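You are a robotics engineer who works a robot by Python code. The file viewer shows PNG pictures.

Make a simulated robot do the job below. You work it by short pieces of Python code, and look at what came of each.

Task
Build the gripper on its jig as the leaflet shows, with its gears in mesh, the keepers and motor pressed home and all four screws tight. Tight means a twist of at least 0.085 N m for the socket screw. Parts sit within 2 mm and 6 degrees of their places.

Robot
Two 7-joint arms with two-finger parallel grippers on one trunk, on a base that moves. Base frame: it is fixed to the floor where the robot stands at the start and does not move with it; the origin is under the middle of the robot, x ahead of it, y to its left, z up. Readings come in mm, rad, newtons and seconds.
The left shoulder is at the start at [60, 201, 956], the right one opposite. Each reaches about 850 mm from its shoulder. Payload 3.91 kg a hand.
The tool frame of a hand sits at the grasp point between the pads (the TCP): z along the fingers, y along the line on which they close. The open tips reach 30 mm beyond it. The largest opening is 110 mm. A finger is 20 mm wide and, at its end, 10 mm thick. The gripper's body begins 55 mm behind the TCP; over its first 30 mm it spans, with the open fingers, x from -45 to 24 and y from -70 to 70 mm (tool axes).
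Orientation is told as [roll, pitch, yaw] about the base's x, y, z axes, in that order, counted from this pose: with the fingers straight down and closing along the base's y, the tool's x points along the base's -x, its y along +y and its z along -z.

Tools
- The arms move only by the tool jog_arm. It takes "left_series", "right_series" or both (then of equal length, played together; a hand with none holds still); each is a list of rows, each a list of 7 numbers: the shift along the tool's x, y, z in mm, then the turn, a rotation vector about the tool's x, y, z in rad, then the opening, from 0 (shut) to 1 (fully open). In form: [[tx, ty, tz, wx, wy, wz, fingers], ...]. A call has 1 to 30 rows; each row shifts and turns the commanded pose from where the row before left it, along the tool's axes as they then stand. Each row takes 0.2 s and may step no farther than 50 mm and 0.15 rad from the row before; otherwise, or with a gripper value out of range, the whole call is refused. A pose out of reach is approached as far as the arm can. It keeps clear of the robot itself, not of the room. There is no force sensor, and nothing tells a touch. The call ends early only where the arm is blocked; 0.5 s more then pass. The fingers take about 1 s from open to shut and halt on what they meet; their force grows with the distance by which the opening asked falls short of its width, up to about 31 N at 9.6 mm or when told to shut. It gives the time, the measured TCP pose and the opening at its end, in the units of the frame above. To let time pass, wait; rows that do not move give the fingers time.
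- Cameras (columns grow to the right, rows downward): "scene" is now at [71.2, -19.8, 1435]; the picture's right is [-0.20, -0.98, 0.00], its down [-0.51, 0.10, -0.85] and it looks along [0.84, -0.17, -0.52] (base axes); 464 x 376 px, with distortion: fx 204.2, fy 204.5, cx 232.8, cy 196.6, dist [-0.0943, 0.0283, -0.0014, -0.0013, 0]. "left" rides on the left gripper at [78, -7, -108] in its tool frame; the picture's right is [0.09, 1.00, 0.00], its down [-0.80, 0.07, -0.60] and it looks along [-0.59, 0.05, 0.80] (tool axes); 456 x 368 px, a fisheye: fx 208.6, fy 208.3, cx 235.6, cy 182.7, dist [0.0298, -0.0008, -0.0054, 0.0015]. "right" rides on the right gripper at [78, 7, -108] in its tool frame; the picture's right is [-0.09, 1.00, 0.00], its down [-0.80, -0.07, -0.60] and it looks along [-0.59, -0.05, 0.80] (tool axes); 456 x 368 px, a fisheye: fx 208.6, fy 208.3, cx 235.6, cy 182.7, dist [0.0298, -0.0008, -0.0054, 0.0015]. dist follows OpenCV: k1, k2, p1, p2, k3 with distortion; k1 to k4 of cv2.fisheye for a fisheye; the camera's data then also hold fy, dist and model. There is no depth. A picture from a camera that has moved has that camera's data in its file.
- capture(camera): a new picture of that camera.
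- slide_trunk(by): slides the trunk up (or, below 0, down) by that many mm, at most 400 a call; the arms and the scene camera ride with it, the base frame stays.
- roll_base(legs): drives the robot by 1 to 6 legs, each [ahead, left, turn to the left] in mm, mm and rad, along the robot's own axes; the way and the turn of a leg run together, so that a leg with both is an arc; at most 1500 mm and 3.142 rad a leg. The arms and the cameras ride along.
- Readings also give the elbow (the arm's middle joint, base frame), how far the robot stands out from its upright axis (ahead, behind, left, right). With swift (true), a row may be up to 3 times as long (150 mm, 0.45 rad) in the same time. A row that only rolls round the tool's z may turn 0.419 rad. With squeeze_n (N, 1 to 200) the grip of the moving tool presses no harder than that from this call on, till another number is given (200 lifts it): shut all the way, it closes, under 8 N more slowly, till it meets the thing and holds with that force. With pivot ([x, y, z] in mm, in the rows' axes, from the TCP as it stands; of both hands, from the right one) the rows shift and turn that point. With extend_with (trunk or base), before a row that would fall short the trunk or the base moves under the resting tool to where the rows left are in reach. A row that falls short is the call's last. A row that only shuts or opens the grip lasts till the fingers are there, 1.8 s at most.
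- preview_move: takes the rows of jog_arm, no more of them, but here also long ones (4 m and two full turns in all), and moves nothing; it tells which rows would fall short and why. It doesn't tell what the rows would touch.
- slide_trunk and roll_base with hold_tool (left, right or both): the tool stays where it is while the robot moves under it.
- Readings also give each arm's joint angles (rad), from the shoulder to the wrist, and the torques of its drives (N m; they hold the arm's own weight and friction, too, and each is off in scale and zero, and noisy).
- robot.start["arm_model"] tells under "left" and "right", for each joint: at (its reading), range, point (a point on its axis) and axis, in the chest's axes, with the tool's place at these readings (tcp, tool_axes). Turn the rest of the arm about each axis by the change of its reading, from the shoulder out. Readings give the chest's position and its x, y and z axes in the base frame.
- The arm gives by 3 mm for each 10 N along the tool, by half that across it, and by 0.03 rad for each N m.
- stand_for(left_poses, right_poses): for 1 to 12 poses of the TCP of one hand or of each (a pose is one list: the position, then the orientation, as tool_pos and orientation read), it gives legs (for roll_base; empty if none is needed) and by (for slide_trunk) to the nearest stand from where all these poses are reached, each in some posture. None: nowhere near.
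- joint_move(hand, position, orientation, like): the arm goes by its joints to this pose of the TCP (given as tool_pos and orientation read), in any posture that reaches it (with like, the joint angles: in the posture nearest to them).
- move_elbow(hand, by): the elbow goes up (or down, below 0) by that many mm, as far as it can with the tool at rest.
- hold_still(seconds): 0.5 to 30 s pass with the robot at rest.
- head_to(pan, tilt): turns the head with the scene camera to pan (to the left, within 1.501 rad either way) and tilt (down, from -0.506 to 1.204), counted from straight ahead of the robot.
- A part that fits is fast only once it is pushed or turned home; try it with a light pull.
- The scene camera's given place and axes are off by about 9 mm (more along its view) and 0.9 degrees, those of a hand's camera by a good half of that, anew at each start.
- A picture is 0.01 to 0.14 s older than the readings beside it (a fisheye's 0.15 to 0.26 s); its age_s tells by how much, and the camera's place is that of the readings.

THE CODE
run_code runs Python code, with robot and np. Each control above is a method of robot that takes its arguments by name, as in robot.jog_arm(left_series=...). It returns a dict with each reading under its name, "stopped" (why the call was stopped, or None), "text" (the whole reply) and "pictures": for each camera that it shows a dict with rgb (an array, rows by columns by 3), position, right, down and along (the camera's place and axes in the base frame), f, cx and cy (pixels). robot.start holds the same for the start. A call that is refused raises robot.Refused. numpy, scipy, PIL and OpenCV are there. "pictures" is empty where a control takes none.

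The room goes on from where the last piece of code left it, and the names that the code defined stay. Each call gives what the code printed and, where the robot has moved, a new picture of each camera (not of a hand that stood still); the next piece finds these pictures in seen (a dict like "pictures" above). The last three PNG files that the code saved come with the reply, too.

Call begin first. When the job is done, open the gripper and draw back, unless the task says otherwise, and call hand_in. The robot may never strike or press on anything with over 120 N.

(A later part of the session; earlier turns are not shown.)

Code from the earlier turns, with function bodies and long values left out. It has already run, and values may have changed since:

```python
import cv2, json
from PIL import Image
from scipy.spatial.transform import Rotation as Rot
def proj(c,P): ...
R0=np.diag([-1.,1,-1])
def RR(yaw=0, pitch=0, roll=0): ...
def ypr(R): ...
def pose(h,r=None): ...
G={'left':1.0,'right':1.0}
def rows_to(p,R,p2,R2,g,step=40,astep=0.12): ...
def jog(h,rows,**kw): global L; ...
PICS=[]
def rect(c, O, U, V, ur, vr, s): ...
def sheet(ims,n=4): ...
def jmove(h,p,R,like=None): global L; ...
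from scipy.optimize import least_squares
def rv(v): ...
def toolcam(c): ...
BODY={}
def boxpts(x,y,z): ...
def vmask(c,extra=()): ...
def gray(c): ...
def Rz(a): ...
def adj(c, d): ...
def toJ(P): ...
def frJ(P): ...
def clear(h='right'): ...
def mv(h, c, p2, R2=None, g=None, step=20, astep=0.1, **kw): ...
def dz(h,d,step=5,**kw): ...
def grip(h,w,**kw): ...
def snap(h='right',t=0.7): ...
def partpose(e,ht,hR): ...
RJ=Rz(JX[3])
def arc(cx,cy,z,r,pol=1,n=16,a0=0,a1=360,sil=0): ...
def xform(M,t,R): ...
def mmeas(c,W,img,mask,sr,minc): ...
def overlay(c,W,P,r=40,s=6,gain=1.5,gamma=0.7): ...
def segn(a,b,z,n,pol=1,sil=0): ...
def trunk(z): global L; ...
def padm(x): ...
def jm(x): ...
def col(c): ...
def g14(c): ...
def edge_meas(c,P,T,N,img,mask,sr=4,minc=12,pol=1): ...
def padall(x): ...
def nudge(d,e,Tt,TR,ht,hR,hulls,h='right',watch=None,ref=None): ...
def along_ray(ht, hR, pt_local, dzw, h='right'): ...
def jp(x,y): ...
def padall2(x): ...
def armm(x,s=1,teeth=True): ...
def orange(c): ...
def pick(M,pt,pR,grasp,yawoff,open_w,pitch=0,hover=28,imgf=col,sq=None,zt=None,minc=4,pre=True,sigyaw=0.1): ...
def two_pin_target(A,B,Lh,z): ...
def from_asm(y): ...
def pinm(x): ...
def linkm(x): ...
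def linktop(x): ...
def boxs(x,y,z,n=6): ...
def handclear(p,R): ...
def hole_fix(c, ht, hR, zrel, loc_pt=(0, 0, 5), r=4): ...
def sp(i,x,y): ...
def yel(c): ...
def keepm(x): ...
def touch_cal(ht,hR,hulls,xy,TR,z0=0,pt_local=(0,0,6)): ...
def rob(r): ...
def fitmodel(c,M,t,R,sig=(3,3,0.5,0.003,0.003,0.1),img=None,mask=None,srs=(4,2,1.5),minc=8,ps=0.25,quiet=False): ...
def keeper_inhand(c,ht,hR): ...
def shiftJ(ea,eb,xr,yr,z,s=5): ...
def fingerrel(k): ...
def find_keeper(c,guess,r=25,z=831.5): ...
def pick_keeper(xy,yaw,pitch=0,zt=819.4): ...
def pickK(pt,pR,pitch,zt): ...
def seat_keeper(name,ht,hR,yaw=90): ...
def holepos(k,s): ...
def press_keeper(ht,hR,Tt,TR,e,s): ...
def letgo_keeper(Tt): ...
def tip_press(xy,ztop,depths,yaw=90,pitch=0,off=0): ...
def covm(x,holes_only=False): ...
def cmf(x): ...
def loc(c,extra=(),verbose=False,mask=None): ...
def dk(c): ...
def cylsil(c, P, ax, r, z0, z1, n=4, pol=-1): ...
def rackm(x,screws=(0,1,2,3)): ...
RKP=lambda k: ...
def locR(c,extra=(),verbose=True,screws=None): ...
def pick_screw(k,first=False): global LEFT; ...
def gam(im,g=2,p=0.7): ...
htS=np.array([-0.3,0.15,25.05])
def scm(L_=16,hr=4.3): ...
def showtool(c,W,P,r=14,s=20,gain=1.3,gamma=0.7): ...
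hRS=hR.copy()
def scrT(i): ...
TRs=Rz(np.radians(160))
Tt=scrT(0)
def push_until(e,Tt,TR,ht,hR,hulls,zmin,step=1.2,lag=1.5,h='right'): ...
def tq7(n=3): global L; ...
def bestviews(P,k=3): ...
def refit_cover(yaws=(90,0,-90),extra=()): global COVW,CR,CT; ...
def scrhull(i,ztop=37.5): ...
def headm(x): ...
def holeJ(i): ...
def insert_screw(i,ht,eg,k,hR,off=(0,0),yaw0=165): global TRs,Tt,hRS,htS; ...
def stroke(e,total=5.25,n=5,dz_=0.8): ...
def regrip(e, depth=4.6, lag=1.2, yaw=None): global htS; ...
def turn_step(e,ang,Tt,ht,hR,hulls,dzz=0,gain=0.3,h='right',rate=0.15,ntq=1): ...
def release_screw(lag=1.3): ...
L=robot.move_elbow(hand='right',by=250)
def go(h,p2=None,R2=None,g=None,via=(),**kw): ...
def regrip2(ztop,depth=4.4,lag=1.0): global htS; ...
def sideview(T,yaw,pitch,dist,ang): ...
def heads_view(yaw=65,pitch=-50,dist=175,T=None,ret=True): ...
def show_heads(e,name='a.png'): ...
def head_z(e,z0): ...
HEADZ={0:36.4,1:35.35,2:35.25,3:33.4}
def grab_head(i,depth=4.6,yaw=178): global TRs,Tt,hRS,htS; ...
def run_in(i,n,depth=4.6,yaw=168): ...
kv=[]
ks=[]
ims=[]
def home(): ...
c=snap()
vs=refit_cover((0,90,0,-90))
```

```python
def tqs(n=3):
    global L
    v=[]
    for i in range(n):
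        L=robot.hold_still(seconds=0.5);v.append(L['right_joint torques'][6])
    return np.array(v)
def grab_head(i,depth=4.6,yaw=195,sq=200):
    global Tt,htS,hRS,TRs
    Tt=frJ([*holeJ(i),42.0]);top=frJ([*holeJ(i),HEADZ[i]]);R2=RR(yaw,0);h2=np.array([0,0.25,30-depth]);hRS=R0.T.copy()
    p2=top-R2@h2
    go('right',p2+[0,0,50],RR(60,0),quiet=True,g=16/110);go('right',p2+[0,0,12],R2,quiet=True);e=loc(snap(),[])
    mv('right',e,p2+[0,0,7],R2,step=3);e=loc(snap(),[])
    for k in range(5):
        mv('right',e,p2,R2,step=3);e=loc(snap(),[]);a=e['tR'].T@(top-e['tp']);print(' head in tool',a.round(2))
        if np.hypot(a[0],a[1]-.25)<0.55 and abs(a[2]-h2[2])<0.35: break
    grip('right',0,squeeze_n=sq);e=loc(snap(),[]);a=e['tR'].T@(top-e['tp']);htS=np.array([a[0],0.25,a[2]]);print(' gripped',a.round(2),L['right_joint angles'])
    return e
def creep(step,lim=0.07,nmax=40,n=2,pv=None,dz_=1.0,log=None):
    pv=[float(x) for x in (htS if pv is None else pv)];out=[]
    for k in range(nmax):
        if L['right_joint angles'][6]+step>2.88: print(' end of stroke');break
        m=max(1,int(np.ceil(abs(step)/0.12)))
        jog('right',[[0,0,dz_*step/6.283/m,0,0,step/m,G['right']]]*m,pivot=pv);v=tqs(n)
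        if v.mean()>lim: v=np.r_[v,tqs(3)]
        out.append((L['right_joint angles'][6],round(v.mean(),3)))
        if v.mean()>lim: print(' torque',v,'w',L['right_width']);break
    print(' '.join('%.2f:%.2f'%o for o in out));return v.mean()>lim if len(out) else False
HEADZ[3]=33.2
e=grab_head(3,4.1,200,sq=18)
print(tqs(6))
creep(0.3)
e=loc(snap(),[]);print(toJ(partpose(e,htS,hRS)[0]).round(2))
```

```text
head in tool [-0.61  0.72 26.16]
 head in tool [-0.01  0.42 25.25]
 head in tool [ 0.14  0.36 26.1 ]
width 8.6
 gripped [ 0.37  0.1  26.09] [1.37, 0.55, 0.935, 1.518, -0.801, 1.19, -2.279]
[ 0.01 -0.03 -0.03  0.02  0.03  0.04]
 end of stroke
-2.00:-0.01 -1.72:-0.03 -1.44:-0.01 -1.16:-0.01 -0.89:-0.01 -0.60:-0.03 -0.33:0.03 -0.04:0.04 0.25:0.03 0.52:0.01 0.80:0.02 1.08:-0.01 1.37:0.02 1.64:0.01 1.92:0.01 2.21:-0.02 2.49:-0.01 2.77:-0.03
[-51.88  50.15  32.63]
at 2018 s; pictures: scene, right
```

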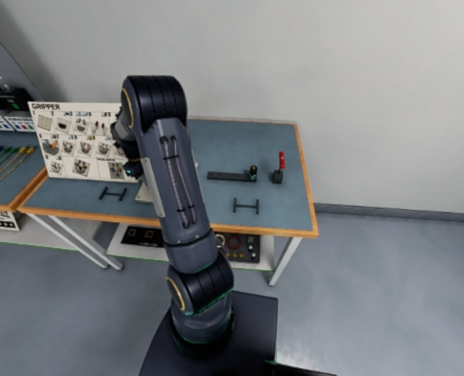

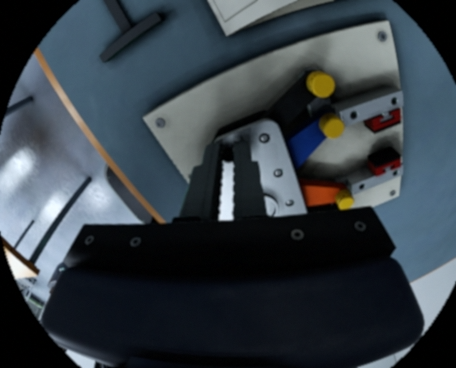

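```python
def regrip2(ztop,depth=4.4,lag=0.0,push=0.0):
    global htS
    top=frJ([*toJ(Tt)[:2],ztop])
    if lag: jog('right',[[0,0,-lag,0,0,0,G['right']]])
    grip('right',15)
    a=-2.7-L['right_joint angles'][6];n=int(np.ceil(abs(a)/0.25))
    jog('right',[[0,0,-1.5/n,0,0,a/n,G['right']]]*n)
    e=loc(snap(),[]);R2=RR(ypr(e['tR'])[0],0);h2=np.array([0,0.25,30-depth])
    for i in range(5):
        mv('right',e,top-R2@h2,R2,step=3);e=loc(snap(),[]);a=e['tR'].T@(top-e['tp']);print(' head in tool',a.round(2))
        if np.hypot(a[0],a[1]-.25)<0.55 and abs(a[2]-h2[2])<0.35: break
    grip('right',0);e=loc(snap(),[]);a=e['tR'].T@(top-e['tp']);htS=np.array([a[0],0.25,a[2]]);print(' gripped',a.round(2))
    if push: jog('right',[[0,0,push,0,0,0,0.]])
    return e
e=regrip2(32.5,4.1)
creep(0.25,dz_=0.7)
e=loc(snap(),[]);print(toJ(partpose(e,htS,hRS)[0]).round(2),L['right_joint torques'])
```

```text
width 14.5
 head in tool [-0.11 -0.28 26.52]
 head in tool [-0.18  0.57 25.48]
 head in tool [ 0.05  0.4  26.52]
 head in tool [-0.61 -0.11 25.53]
 head in tool [ 0.09 -0.06 25.68]
width 8.9
 gripped [ 0.32 -0.03 25.61]
 end of stroke
-2.11:-0.03 -1.87:-0.01 -1.64:-0.03 -1.41:0.00 -1.18:-0.01 -0.95:-0.01 -0.71:-0.01 -0.48:-0.01 -0.25:-0.01 0.01:0.04 0.24:0.04 0.47:0.03 0.69:-0.01 0.93:-0.01 1.16:0.01 1.40:-0.01 1.63:-0.02 1.87:0.00 2.10:0.02 2.33:0.03 2.57:0.01 2.81:0.04
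[-51.95  50.49  33.05] [-1.96, -10.48, 1.8, -5.23, -0.06, 0.08, 0.04]
at 2077 s; pictures: scene
```

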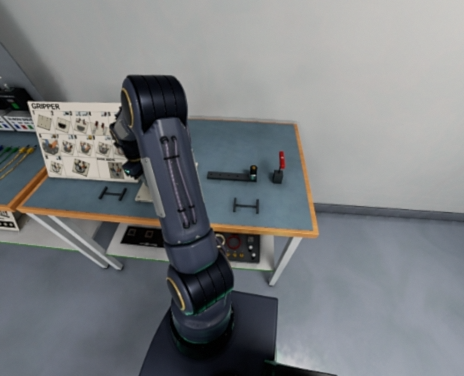

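```python
release_screw(lag=0.01)
go('right',pose('right')[0]+[0,0,30],RR(-30,0),quiet=True,g=1.0)
home()
hv=heads_view(yaw=75,pitch=-50,dist=170,T=frJ([-68,15,33]));show_heads(hv,'a.png');print(head_z(hv,[33.8,35.3,33.5,32.3]))
```

```text
width 14.8
p [115. -50. 917.] tip [121. -28. 898.] hand min z 896.0 leaflet 187.0
sh [-238. -265.  999.] el [ -97. -245. 1306.] wr [  75. -203. 1049.] leaflet dist upper/fore/hand [562, 351, 168] q [0.654, 0.12, -0.642, 2.108, 1.436, 0.744, -2.313] chest z 999.0
loc n (78, 75) res 0.13 0.297 d [ 0.41 -0.72  0.44 -0.11  2.58  0.6 ] sd [0.1  0.11 0.12]
[np.float64(34.01), np.float64(35.86), np.float64(33.7), np.float64(32.02)]
at 2093 s; pictures: scene, right, a.png
```

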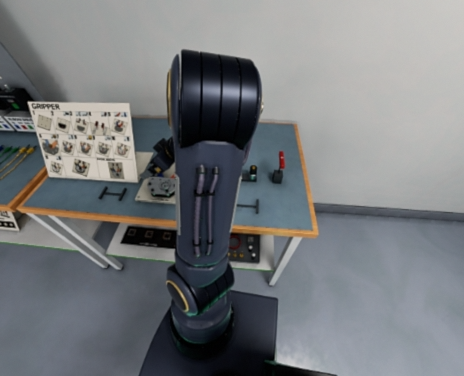

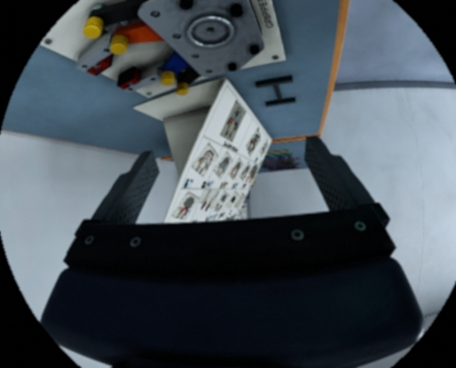

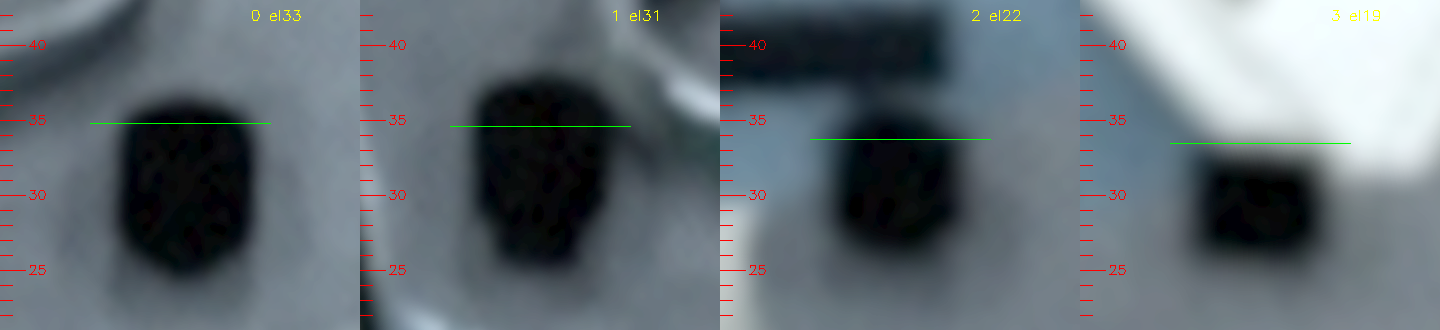

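```python
HEADZ={0:33.9,1:35.5,2:33.6,3:32.0}
def rectm(hx,hy,z,nx,ny,pol=0,sil=0,inset=0):
    return np.concatenate([segn((hx,-hy+inset),(hx,hy-inset),z,ny,pol,sil),segn((hx-inset,hy),(-hx+inset,hy),z,nx,pol,sil),segn((-hx,hy-inset),(-hx,-hy+inset),z,ny,pol,sil),segn((-hx+inset,-hy),(hx-inset,-hy),z,nx,pol,sil)])
print(rectm(10,5,0,2,2)[:,[0,1,6,7]].round(1))
def rbox_sil(c,t,R,h,r,n=14):
    # silhouette of a rounded box, as world model rows
    cs=np.array([[a,b,d] for a in(-1,1) for b in(-1,1) for d in(-1,1)])*(np.array(h)-r)@R.T+t
    v=t-c['position'];v/=np.linalg.norm(v);U=np.cross(v,R[:,0]);U/=np.linalg.norm(U);V=np.cross(v,U)
    q=cs-c['position'];q2=np.c_[q@U,q@V]/(q@v)[:,None]
    from scipy.spatial import ConvexHull
    H=ConvexHull(q2).vertices;out=[]
    for a,b in zip(H,np.roll(H,-1)):
        T=cs[b]-cs[a];l=np.linalg.norm(T);T/=l
        for f in np.linspace(0.1,0.9,n if l>30 else 3):
            P=cs[a]+T*l*f;d=c['position']-P;d-=T*(d@T);D=np.linalg.norm(d);d/=D;s=np.cross(T,d)
            if s@(P-t)<0: s=-s
            nn=s*np.sqrt(1-(r/D)**2)+d*r/D;out.append([*(P+nn*r),*T,*nn,0,0])
    return np.array(out)
def red(c):
    a=c['rgb'].astype(float);return a[...,0]-0.5*(a[...,1]+a[...,2])
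def keyR(x): return rv([x[3],x[4],0])@Rz(x[5])
def fit_dyn(cams,mf,x0,sig,imgf,srs=(4,2,1.5),minc=6,free=True,masks=None,quiet=False):
    # mf(c,x) -> world rows; the rows' number must not depend on small changes of x
    x0=np.array(x0,float);k=len(x0);x=np.r_[x0,np.zeros(6*len(cams)*free)];sig=np.array(sig,float)
    cc=lambda x:[adj(c,x[k+6*i:k+6*i+6]) for i,c in enumerate(cams)] if free else cams
    ims=[imgf(c) for c in cams];ms=[vmask(c) for c in cams] if masks is None else masks
    for sr in srs:
        cs=cc(x);W0=[mf(c,x[:k]) for c in cs];Ms=[mmeas(c,W,im,m,sr,minc) for c,W,im,m in zip(cs,W0,ims,ms)]
        Js=[]
        for c,W in zip(cs,W0):
            J=[]
            for j in range(k):
                dx=np.zeros(k);dx[j]=sig[j]*1e-3;W1=mf(c,x[:k]+dx)
                J.append((W1[:,:3]-W[:,:3])/dx[j] if W1.shape==W.shape and abs(W1[:,:3]-W[:,:3]).max()<0.5 else 0*W[:,:3])
            Js.append(np.array(J))
        xa=x.copy()
        def f(x): return np.r_[np.concatenate([((proj(c,W[I,:3]+np.tensordot(x[:k]-xa[:k],J[:,I],1))-E)*nn).sum(1) for c,W,J,(I,E,nn) in zip(cc(x),W0,Js,Ms) if len(I)])/0.25,(x[:k]-x0)/sig,x[k:]/0.5]
        s=least_squares(f,x,loss='soft_l1',x_scale=np.r_[sig,np.ones(len(x)-k)*.5]);x=s.x
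    if not quiet: print('dyn n',[len(m[0]) for m in Ms],'res',round(np.median(abs(s.fun[:-len(x)]))*.25,2))
    return x[:k],cc(x)
def keyscene(c,x):
    t=x[:3];R=keyR(x);ax=R[:,2]
    st=xform(rectm(x[12],x[12],0,6,6,0,0,2),np.array(x[9:12]),Rz(x[13]))
    return np.r_[rbox_sil(c,t,R,x[6:9],3.0),cylsil(c,t,ax,2.15,-64,-32,8,0),st]
KX,kc=fit_dyn(kv+ks,keyscene,[225.5,-469.5,933,0,0,0,40,7,9,225.5,-469.5,864,16,0],[2,2,2,.03,.03,.1,2,1,1,2,2,1,2,.05],col)
print(KX.round(3))
Image.fromarray(sheet([overlay(c,keyscene(c,KX),np.array([225.5,-469.5,910]),r=60,s=4,gain=1.3) for c in kc],3)).save('a.png')
```

```text
[[ 10.  -5.   1.  -0.]
 [ 10.   5.   1.  -0.]
 [ 10.   5.   0.   1.]
 [-10.   5.   0.   1.]
 [-10.   5.  -1.  -0.]
 [-10.  -5.  -1.  -0.]
 [-10.  -5.   0.  -1.]
 [ 10.  -5.   0.  -1.]]
dyn n [51, 62, 68, 63, 73, 66] res 0.16
[ 226.008 -469.863  931.982    0.006   -0.001    0.001   41.306    7.428    8.779  225.757 -469.566  864.156   16.922   -0.002]
at 2093 s; pictures: a.png
```

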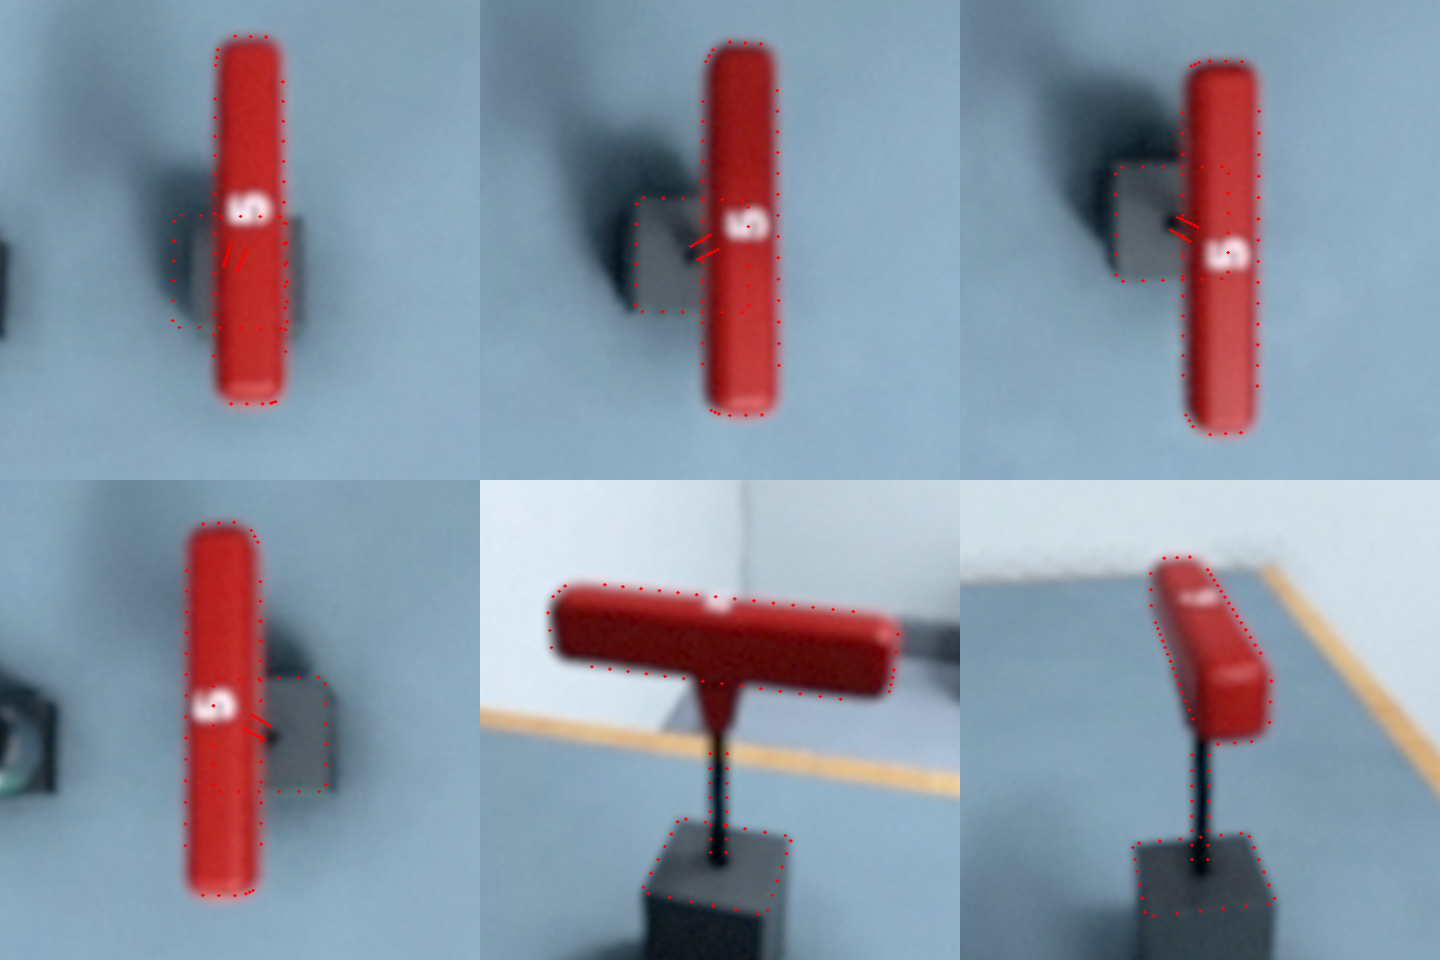

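```python
KH=np.array([41.0,7.3,8.7]);STX=KX[9:14].copy()
def keym(c,x,zlo=-64,stand=True):
    t=x[:3];R=keyR(x);M=[rbox_sil(c,t,R,KH,3.0),cylsil(c,t,R[:,2],2.15,zlo,-36,8,0)]
    return np.concatenate(M)
def standm(x=None):
    x=STX if x is None else x
    return xform(rectm(x[3],x[3],0,8,8,0,0,2),np.array(x[:3]),Rz(x[4]))
home()
kt=KX[:3].copy();gR=RR(-90,0);gp=kt-gR@np.array([0,0.25,16])
go('right',gp+[0,0,80],gR,g=102/110,quiet=True);go('right',gp+[0,0,32],gR,quiet=True);clear()
c1=snap()
x1,_=fit_dyn([c1],keym,np.r_[kt,0,0,0],[2,2,.5,.01,.01,.05],col,free=False);print(x1.round(3))
Image.fromarray(overlay(c1,np.r_[keym(c1,x1),standm()],np.array([225.5,-469.5,915]),r=60,s=7,gain=1.3)).save('a.png')
```

```text
sh [-237. -265.  999.] el [ -19. -291. 1256.] wr [ 227. -471. 1185.] leaflet dist upper/fore/hand [534, 529, 566] q [1.625, 0.358, -0.518, 1.182, 0.353, 1.346, 0.939] chest z 999.3
dyn n [54] res 0.21
[ 226.111 -469.67   933.088    0.008    0.004    0.   ]
at 2101 s; pictures: scene, right, a.png
```

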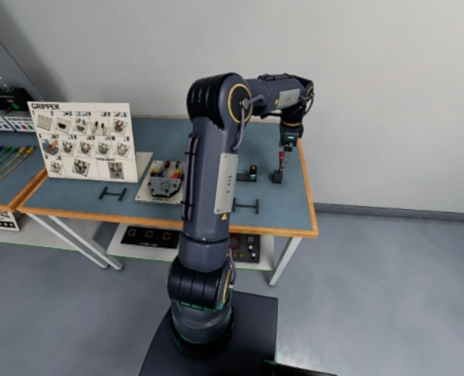

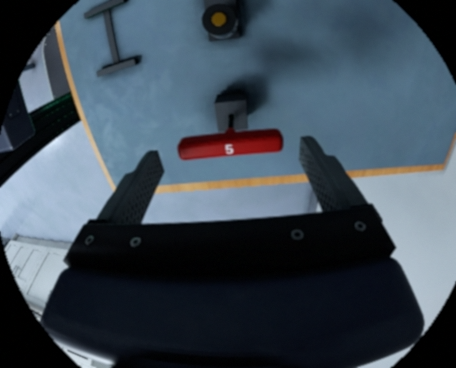

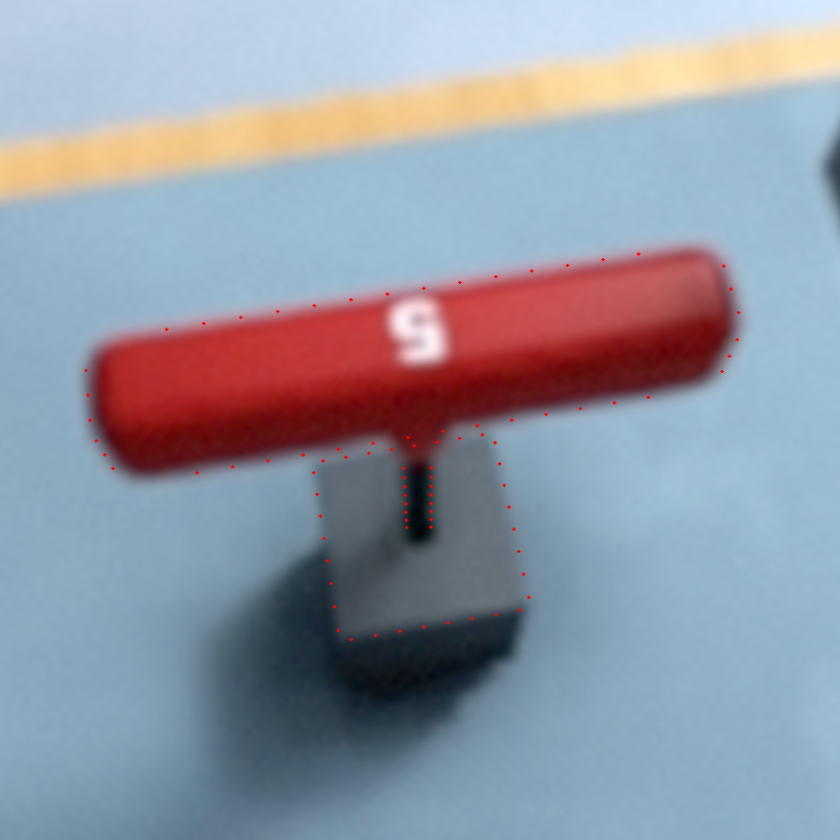

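```python
def keyfit(c): 
    x,_=fit_dyn([c],keym,np.r_[kt,0,0,0],[2,2,.08,.005,.005,.05],col,free=False);return x
x1=keyfit(c1);print(x1.round(3))
for i in range(4):
    gR=RR(-90+np.degrees(x1[5]),0);gp=x1[:3]-gR@np.array([0,0.25,16]);mv('right',c1,gp,gR,step=8);c1=snap();x1=keyfit(c1)
    a=c1['tR'].T@(x1[:3]-c1['tp']);print(x1.round(3),'in tool',a.round(2),np.degrees(Rot.from_matrix(c1['tR']@gR.T).as_rotvec()).round(2))
    if np.hypot(a[0],a[1]-.25)<0.5: break
kpre=c1
grip('right',0,squeeze_n=200);kg=snap()
KGP=(kg['tp'].copy(),kg['tR'].copy())
dz('right',10,step=3);k1=snap();dz('right',45,step=6);k2=snap()
Image.fromarray(np.hstack([cv2.resize(gam(v['rgb'][70:200,160:300],1.3,.8),None,fx=3,fy=3,interpolation=cv2.INTER_CUBIC) for v in(kpre,kg,k1,k2)])).save('a.png')
```

```text
dyn n [53] res 0.25
[ 226.109 -470.09   932.206    0.005    0.005   -0.001]
dyn n [48] res 0.17
[ 227.28  -469.759  932.255    0.01     0.006   -0.001] in tool [ 0.07  1.34 16.3 ] [ 0.09 -0.21  0.06]
dyn n [50] res 0.13
[ 226.638 -470.713  932.214    0.035    0.008   -0.005] in tool [-0.72 -0.07 16.47] [ 0.06 -0.21 -0.03]
dyn n [47] res 0.2
[ 227.254 -469.643  932.198    0.024    0.008   -0.003] in tool [ 0.48  0.69 15.34] [-0.    0.42  0.14]
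dyn n [49] res 0.18
[ 226.965 -470.474  932.261    0.044    0.011   -0.005] in tool [-0.17  0.21 16.78] [ 0.1  -0.03 -0.36]
width 83.1
at 2114 s; pictures: scene, right, a.png
```

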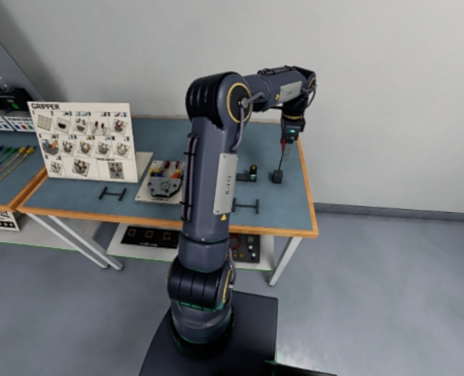

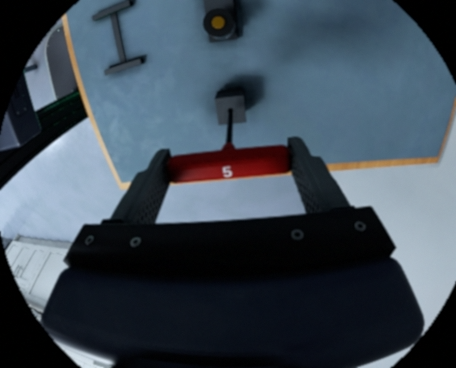

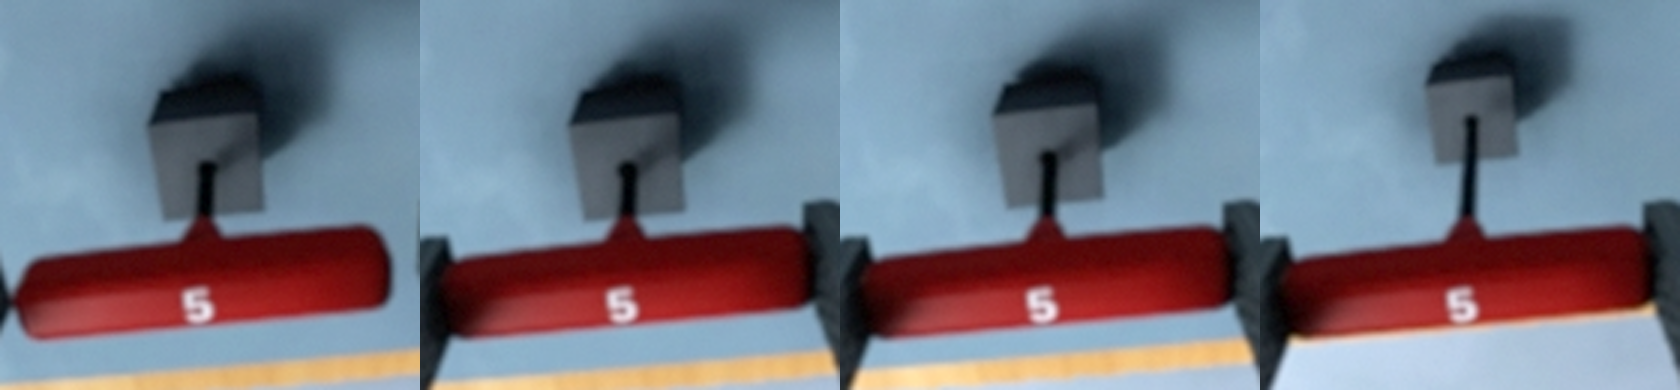

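```python
dz('right',25,step=6);k3=snap();dz('right',15,step=6);k4=snap()
Image.fromarray(np.hstack([cv2.resize(gam(v['rgb'][80:160,205:255],1.3,.8),None,fx=8,fy=8,interpolation=cv2.INTER_CUBIC) for v in(kg,k2,k3,k4)])).save('a.png')
for v in(kg,k1,k2,k3,k4): print(v['tp'].round(1),ypr(v['tR']).round(2))
```

```text
[ 226.9 -470.2  948.9] [-90.53  -0.02   0.02]
[ 225.9 -470.3  958.1] [-90.47   0.04  -0.12]
[ 226.4 -469.  1003. ] [-90.45   0.12  -0.18]
[ 226.7 -469.6 1028.2] [-90.48   0.07  -0.11]
[ 226.  -469.2 1042.9] [-90.44   0.08  -0.17]
at 2118 s; pictures: scene, right, a.png
```

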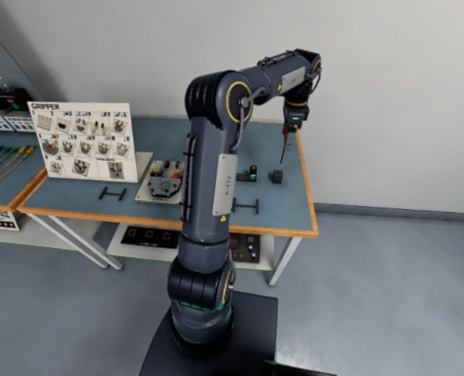

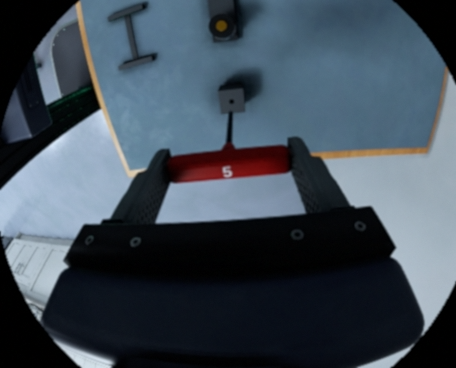

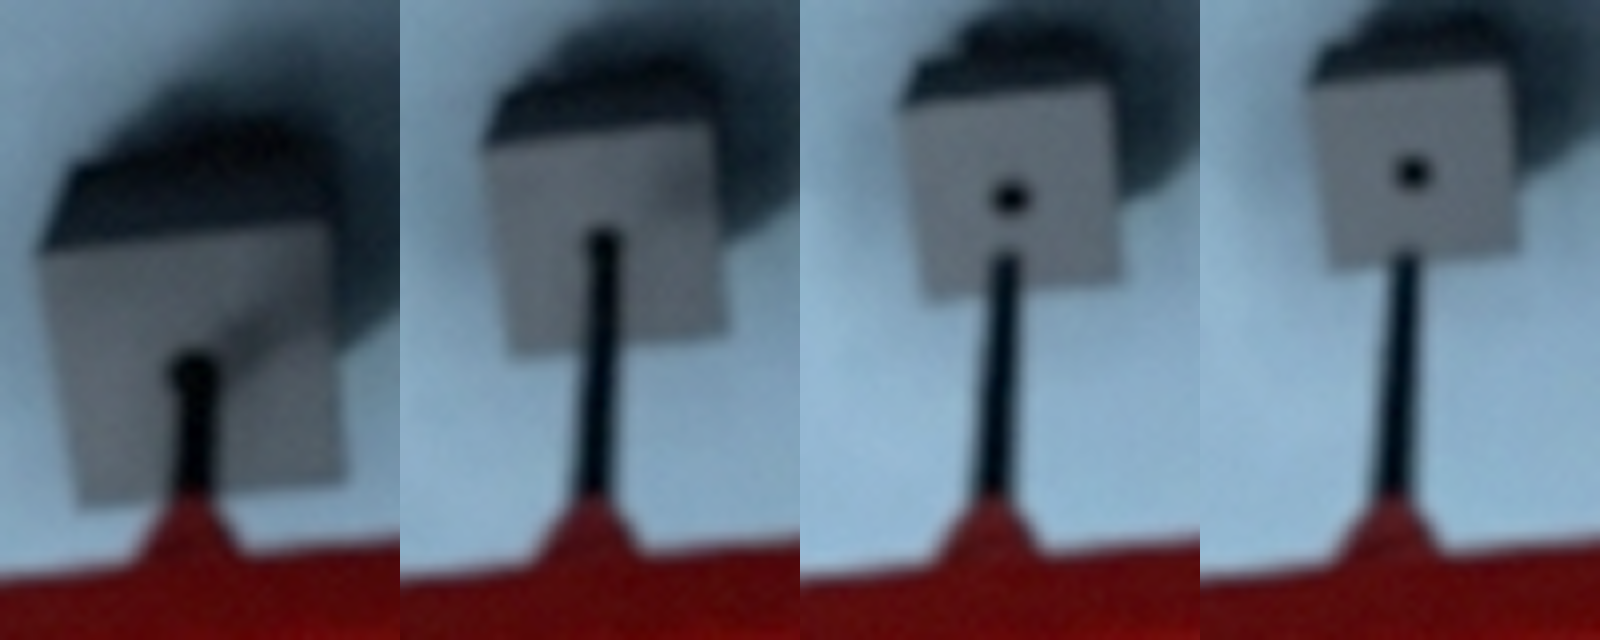

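```python
go('right',frJ([66,-68,165]),RR(-90,0),quiet=True,via=[([226,-380,1060],None)])
go('right',frJ([66,-68,165]),RR(0,0),quiet=True);clear()
cw=snap()
def tipm(c,x,zt):
    # tool frame: tip at (x0,x1,zt), axis through the handle centre
    P=np.array([x[0],x[1],zt]);ax=KC-P;ax/=np.linalg.norm(ax)
    A=cylsil(c,P,ax,x[2],4,45,10,-1);a=arc(0,0,0,x[2],-1,5,150,210);a[:,:3]+=P;a[:,9]=-1
    return np.r_[A,a,a,a]
KC=np.array([0,0.25,16.5])
def tipfit(c,zt,x0=(0,0.25,2.1),quiet=False):
    tc=toolcam(c);x,_=fit_dyn([tc],lambda c,x:tipm(c,x,zt),x0,[3,3,.3],gray,srs=(4,2,1.5),minc=10,free=False,masks=[BODY['right']],quiet=quiet);return x
for zt in(124,128,132): print(zt,tipfit(cw,zt).round(2),tipfit(k4,zt,quiet=True).round(2))
x=tipfit(cw,128)
Image.fromarray(showtool(cw,tipm(toolcam(cw),x,128),np.array([0,0,105.]),r=22,s=16)).save('a.png')
```

```text
sh [-237. -264.  999.] el [ -33. -222. 1265.] wr [ 247.  -98. 1203.] leaflet dist upper/fore/hand [499, 234, 194] q [1.011, 0.342, -0.073, 1.122, -0.143, 1.374, 0.417] chest z 998.8
dyn n [23] res 0.02
124 [-6.48 -1.22  2.31] [-0.5  -0.12  2.14]
dyn n [23] res 0.03
128 [-6.04 -1.15  2.29] [-6.64 -1.16  2.28]
dyn n [20] res 0.06
132 [-0.46 -0.23  2.13] [-6.16 -1.1   2.26]
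dyn n [23] res 0.03
at 2125 s; pictures: scene, right, a.png
```

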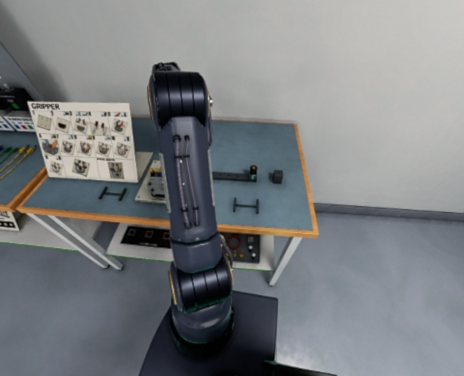

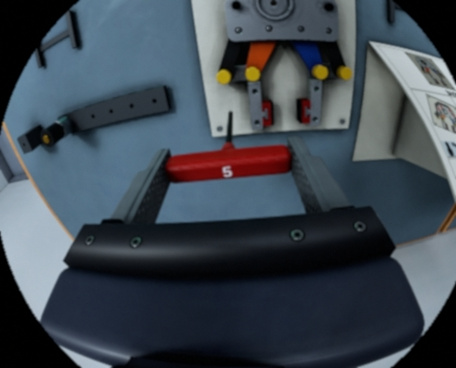

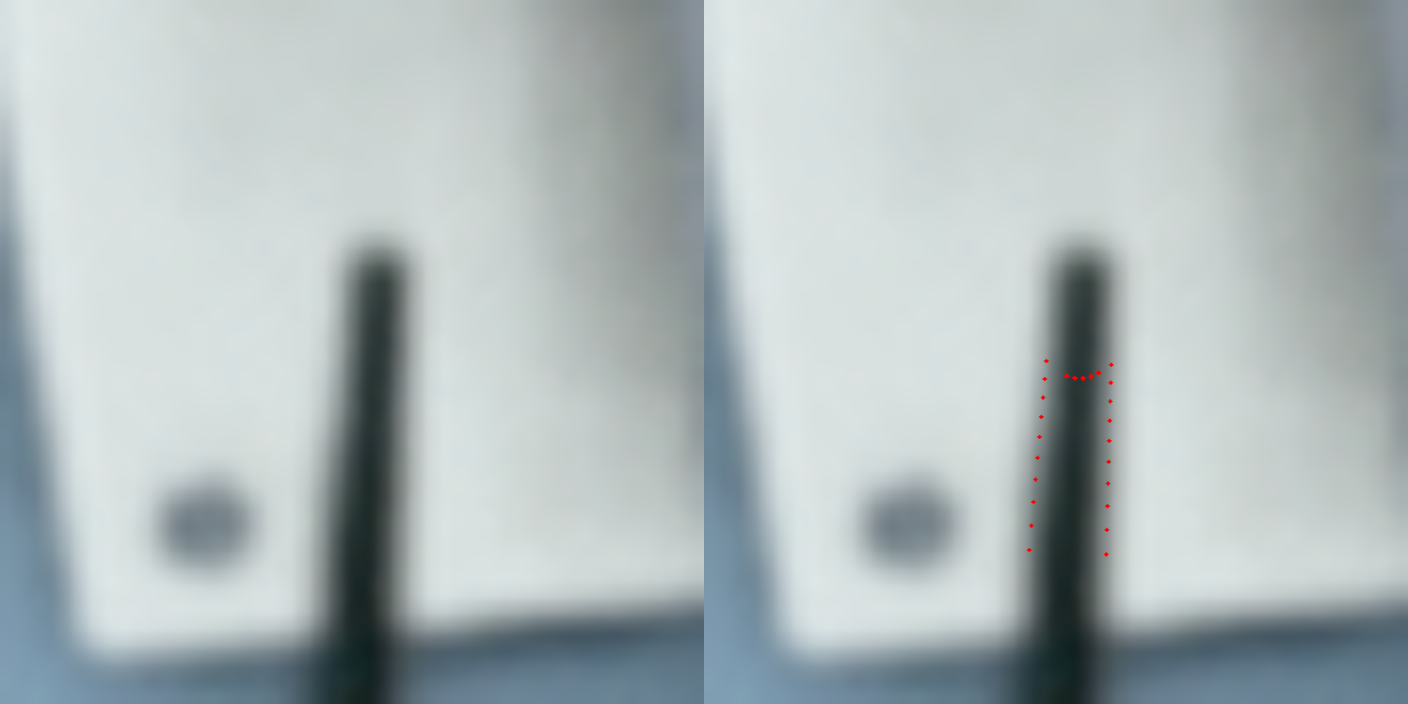

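```python
def tipm(c,x,zt):
    P=np.array([x[0],x[1],zt]);ax=KC-P;ax/=np.linalg.norm(ax)
    A=cylsil(c,P,ax,x[2],5,45,10,-1);a=arc(0,0,0,x[2],-1,5,-15,35);a[:,:3]+=P
    return np.r_[A,a,a,a]
for zt in(124,128,132): print(zt,tipfit(cw,zt).round(2),tipfit(k4,zt,quiet=True).round(2))
KHULL=[boxpts((-9,9),(-43,43),(6,27)),boxpts((-7,7),(-7,7),(27,45)),boxpts((-4,4),(-4,4),(45,136))]
def locK(c,v=False): return loc(c,KHULL,verbose=v)
e=locK(cw,True);print(toJ(e['tp']))
mv('right',e,frJ([66,-68,140]),RR(0,0),step=5);e=locK(snap());z0=toJ(e['tp'])[2];print(toJ(e['tp']))
zc=z0
for k in range(12):
    dz('right',-1.5);zc-=1.5;e=locK(snap());z=toJ(e['tp'])[2];print(round(zc,1),toJ(e['tp']).round(2),L['right_joint torques'][:4])
    if z-zc>1.4: break
kt_=e;dz('right',12,step=4);cw2=snap()
```

```text
dyn n [35] res 0.03
124 [ 0.37 -0.09  2.13] [0.42 0.01 2.11]
dyn n [35] res 0.03
128 [-0.87 -0.3   2.15] [-0.83 -0.21  2.13]
dyn n [35] res 0.02
132 [-2.11 -0.52  2.17] [-2.07 -0.43  2.15]
loc n (94, 56) res 0.056 0.332 d [ 0.25  0.44 -0.16 -0.12  0.95 -0.08] sd [0.3  0.21 0.17]
[ 66.457 -67.706 166.843]
[ 66.401 -68.723 140.435]
138.9 [ 66.45 -68.71 138.53] [-1.15, -10.48, 0.88, -5.3]
137.4 [ 66.43 -67.95 137.22] [-1.31, -10.96, 0.79, -5.4]
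135.9 [ 66.38 -68.27 135.86] [-1.03, -10.83, 0.7, -5.4]
134.4 [ 66.56 -68.48 134.59] [-0.99, -11.04, 0.81, -5.24]
132.9 [ 66.37 -68.42 132.87] [-1.02, -10.64, 1.02, -5.45]
131.4 [ 66.18 -68.24 131.69] [-0.9, -10.83, 0.97, -5.61]
129.9 [ 66.31 -68.3  129.94] [-0.82, -10.89, 1.05, -5.62]
128.4 [ 66.28 -68.69 128.59] [-1.07, -10.9, 0.96, -5.56]
126.9 [ 66.07 -67.93 127.2 ] [-0.93, -10.55, 0.57, -5.2]
125.4 [ 65.9  -68.16 127.14] [-0.68, -9.93, 0.63, -4.55]
at 2141 s; pictures: scene, right
```

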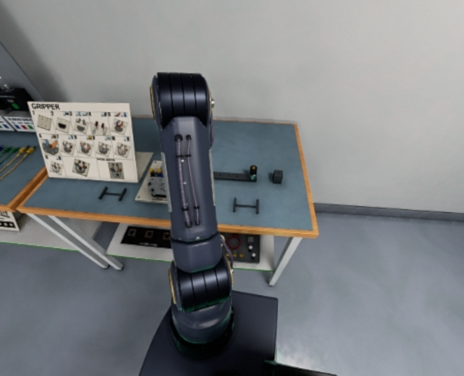

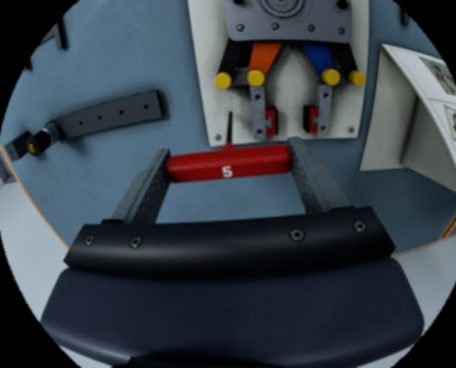

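```python
x=tipfit(cw2,127.15);print(x.round(2))
KTIP=np.array([x[0]+0.15,x[1],127.15])
def headsil(c,x,i):
    P=frJ([x[0],x[1],HEADZ[i]]);A=xform(arc(0,0,0,x[2],-1,32),P,RJ);d=c['position']-A[:,:3];near=(d*A[:,6:9]).sum(1)>0
    A[near,2]-=5;return A
def headfit(e,i,x0=None,quiet=True):
    x0=holeJ(i) if x0 is None else x0
    m=vmask(e,[boxpts((-9,9),(-43,43),(6,27)),boxpts((KTIP[0]-2,KTIP[0]+2),(-2.5,2.5),(27,127))])
    x,_=fit_dyn([e],lambda c,x:headsil(c,x,i),[*x0,4.4],[1.5,1.5,.3],gray,srs=(2,1.5,1.2),minc=6,free=False,masks=[m],quiet=quiet);return x
def tipJ(e): return toJ(e['tp']+e['tR']@KTIP)
def tipto(e,PJ,R=None,step=8):
    R=e['tR'] if R is None else R
    mv('right',e,frJ(PJ)-R@KTIP,R,step=step);return locK(snap())
def viewK(e,i,x=None,r=20,s=14):
    W=np.r_[(headsil(e,[*(holeJ(i) if x is None else x[:2]),4.4],i)[:,:3]-e['tp'])@e['tR'],tipm(toolcam(e),[KTIP[0]-0.15,KTIP[1],2.1],KTIP[2])[:,:3]]
    return showtool(e,W,KTIP+[0,0,5],r=r,s=s,gain=1.6)
OCC3=[scrhull(i,HEADZ[i]+0.5) for i in range(4)]
i=1
go('right',frJ([66,-68,200]),RR(0,0),quiet=True)
ims=[]
for yaw in(10,100,190):
    R=RR(yaw,0);go('right',frJ([*holeJ(i),HEADZ[i]+26])-R@KTIP,R,quiet=True);e=locK(snap(),True);x=headfit(e,i,quiet=False);print(x.round(2),holeJ(i).round(2),tipJ(e).round(2));ims.append(viewK(e,i,x,s=12))
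clear()
Image.fromarray(np.vstack(ims)).save('a.png')
```

```text
dyn n [35] res 0.02
[-0.54 -0.23  2.14]
loc n (114, 17) res 0.093 0.284 d [ 1.91  0.28  0.34  0.43  2.12 -0.47] sd [0.25 0.3  0.21]
dyn n [21] res 0.1
[-81.88 -27.74   4.16] [-82.77 -27.21] [-82.28 -27.56  61.66]
loc n (103, 61) res 0.059 0.269 d [ 0.1  -0.09  0.77 -0.41  1.55 -0.3 ] sd [0.35 0.24 0.32]
dyn n [23] res 0.07
[-82.78 -27.51   4.17] [-82.77 -27.21] [-82.52 -26.37  61.58]
loc n (96, 79) res 0.042 0.245 d [-0.1   0.14  0.69 -0.7   1.07 -0.23] sd [0.31 0.33 0.17]
dyn n [24] res 0.06
[-82.74 -27.69   4.09] [-82.77 -27.21] [-84.14 -26.95  62.59]
sh [-238. -264.  999.] el [-115. -268. 1314.] wr [  98.  -58. 1225.] leaflet dist upper/fore/hand [562, 296, 215] q [0.785, 0.028, 0.033, 1.599, -0.26, 1.283, -2.543] chest z 999.3
at 2151 s; pictures: scene, right, a.png
```

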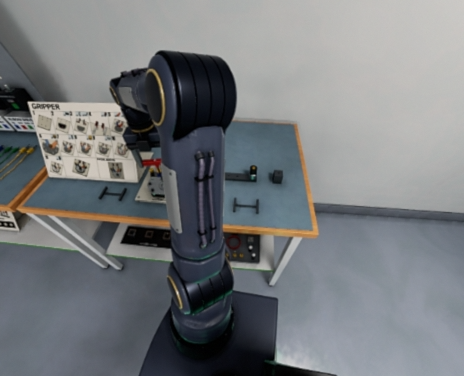

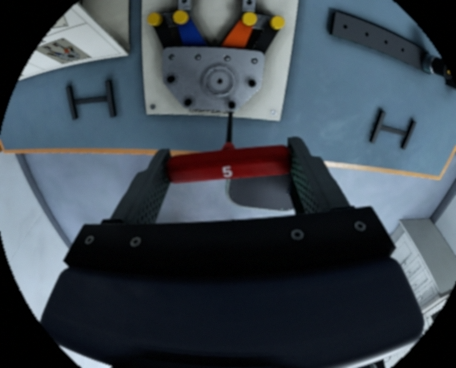

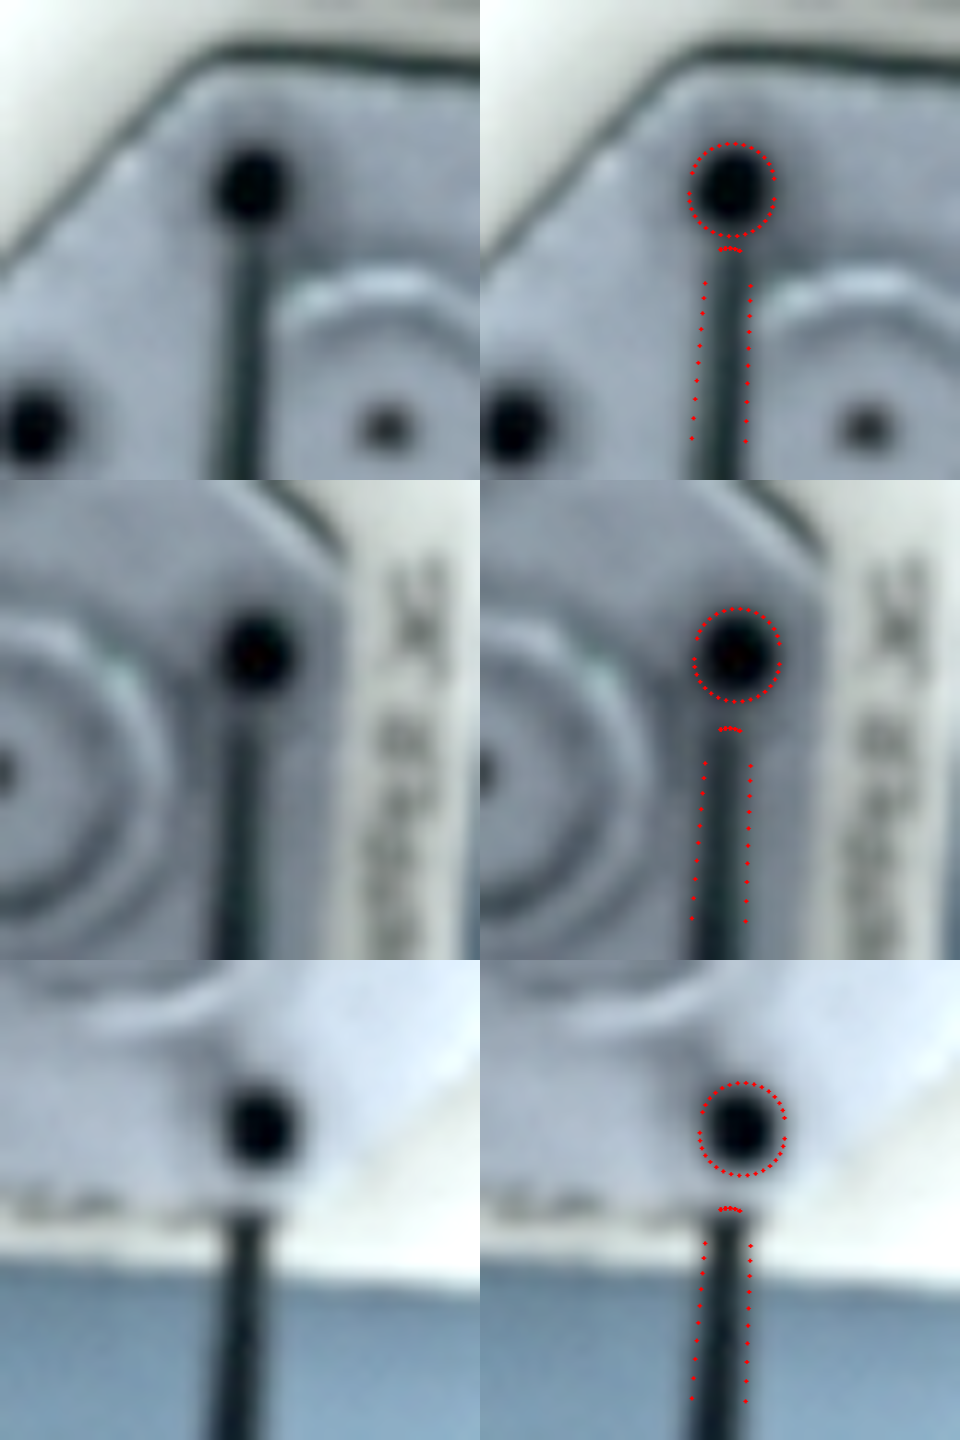

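```python
def K_step(e,d=(0,0,0),ang=0.0,rate=0.1):
    n=max(1,int(np.ceil(abs(ang)/rate)),int(np.ceil(np.linalg.norm(d)/1.5)));rows=[];Rk=e['tR'];d=RJ@np.array(d,float)
    for k in range(n):
        rows.append([*(Rk.T@d/n).tolist(),0,0,ang/n,0.]);Rk=Rk@rv([0,0,ang/n])
    kw=dict(pivot=[float(v) for v in KTIP]) if ang else {}
    jog('right',rows,**kw);return locK(snap())
def kline(e,H,tag=''):
    t=tipJ(e)-H;tq=L['right_joint torques']
    print(tag,'yaw %.1f'%ypr(e['tR'])[0],'tip',t.round(2),'tilt',np.degrees(e['tR'][:2,2]).round(2),'j7 %.2f'%L['right_joint angles'][6],'tq',tq[1],tq[3],tq[4],tq[5],tq[6]);return t
def approach(e,H,n=8,tol=0.22,z=1.3):
    for k in range(n):
        t=kline(e,H,' appr')
        if np.hypot(*t[:2])<tol and abs(t[2]-z)<0.7: break
        e=K_step(e,[-t[0],-t[1],z-t[2]])
    return e
H=np.array([-82.75,-27.62,HEADZ[1]])
e=tipto(e,H+[0,0,6],RR(190,0))
e=approach(e,H)
t=tipJ(e)-H
e=K_step(e,[0,0,-t[2]-1.5]);kline(e,H,'press')
Image.fromarray(viewK(e,1,H)).save('a.png')
```

```text
appr yaw -169.8 tip [ 0.41 -0.58  5.31] tilt [ 0.02 -0.08] j7 -2.54 tq -7.24 -5.31 -0.02 0.02 0.02
 appr yaw -169.9 tip [ 0.06 -0.1   1.94] tilt [ 0.06 -0.1 ] j7 -2.54 tq -7.34 -5.22 -0.01 -0.01 0.03
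press yaw -169.8 tip [-0.19 -0.33 -0.73] tilt [-0.18 -0.04] j7 -2.55 tq -6.92 -5.11 -0.34 -0.12 0.0
at 2156 s; pictures: scene, right, a.png
```

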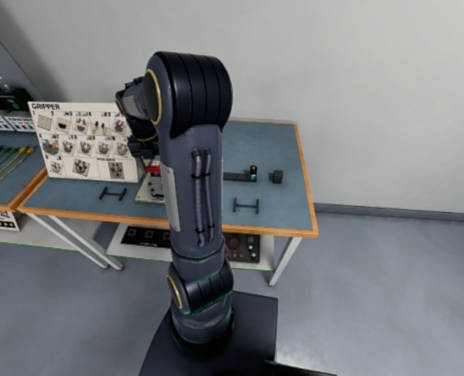

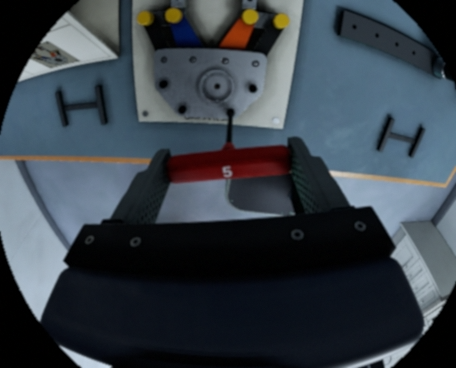

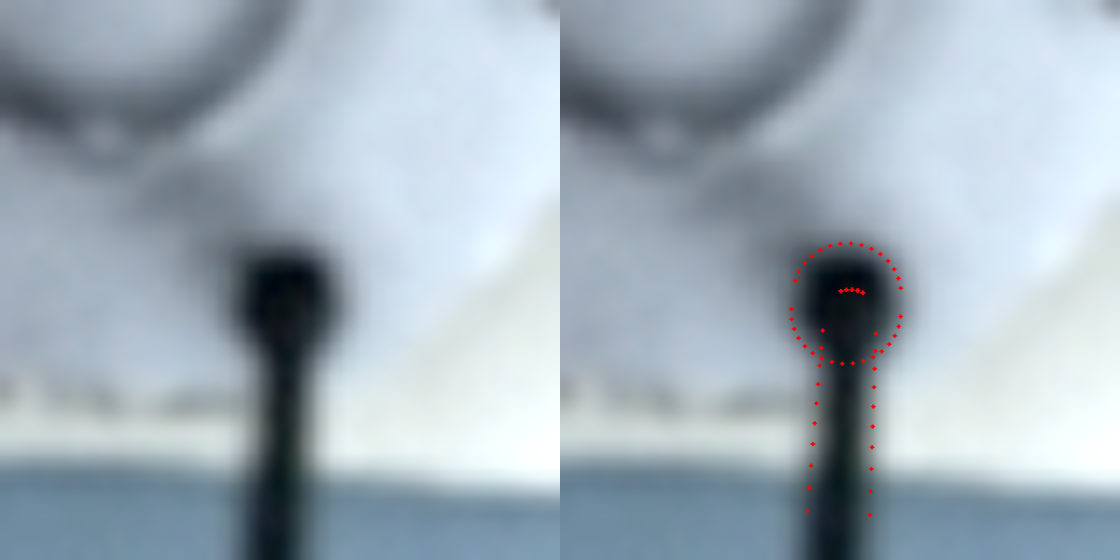

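```python
e=K_step(e,[0,0,-1.5]);kline(e,H,'press')
for k in range(10):
    e=K_step(e,ang=0.12);t=kline(e,H)
```

```text
press yaw -169.8 tip [-0.6  -0.21 -1.16] tilt [-0.23  0.05] j7 -2.55 tq -5.93 -4.35 -0.42 -0.21 -0.01
 yaw -176.7 tip [-0.55 -0.04 -1.12] tilt [-0.23  0.09] j7 -2.43 tq -5.7 -3.89 -0.37 -0.14 0.04
 yaw 176.4 tip [-0.55 -0.09 -1.28] tilt [-0.14 -0.18] j7 -2.30 tq -5.51 -4.03 -0.37 -0.28 0.01
 yaw 169.2 tip [-0.49  0.11 -1.16] tilt [-0.09 -0.24] j7 -2.18 tq -6.0 -4.54 -0.39 -0.24 0.05
 yaw 162.6 tip [-0.43  0.18 -1.24] tilt [ 0.2  -0.17] j7 -2.06 tq -5.77 -3.97 -0.18 -0.15 0.02
 yaw 155.7 tip [-0.4   0.27 -1.2 ] tilt [-0.11 -0.19] j7 -1.94 tq -6.07 -4.38 -0.23 -0.12 -0.02
 yaw 148.5 tip [-0.37  0.25 -1.31] tilt [0.05 0.04] j7 -1.82 tq -5.89 -4.49 -0.27 -0.09 0.02
 yaw 141.7 tip [-0.28  0.27 -1.19] tilt [-0.38  0.2 ] j7 -1.71 tq -6.02 -4.36 -0.37 -0.12 -0.03
 yaw 134.7 tip [-0.18  0.28 -1.09] tilt [-0.36 -0.06] j7 -1.58 tq -5.73 -4.52 -0.31 -0.12 0.02
 yaw 127.9 tip [-0.21  0.29 -1.21] tilt [-0.34  0.06] j7 -1.47 tq -5.89 -4.52 -0.29 -0.14 0.0
 yaw 121.2 tip [-0.16  0.23 -1.33] tilt [-0.33  0.14] j7 -1.35 tq -6.09 -4.62 -0.42 -0.25 0.02
at 2172 s; pictures: scene, right
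```

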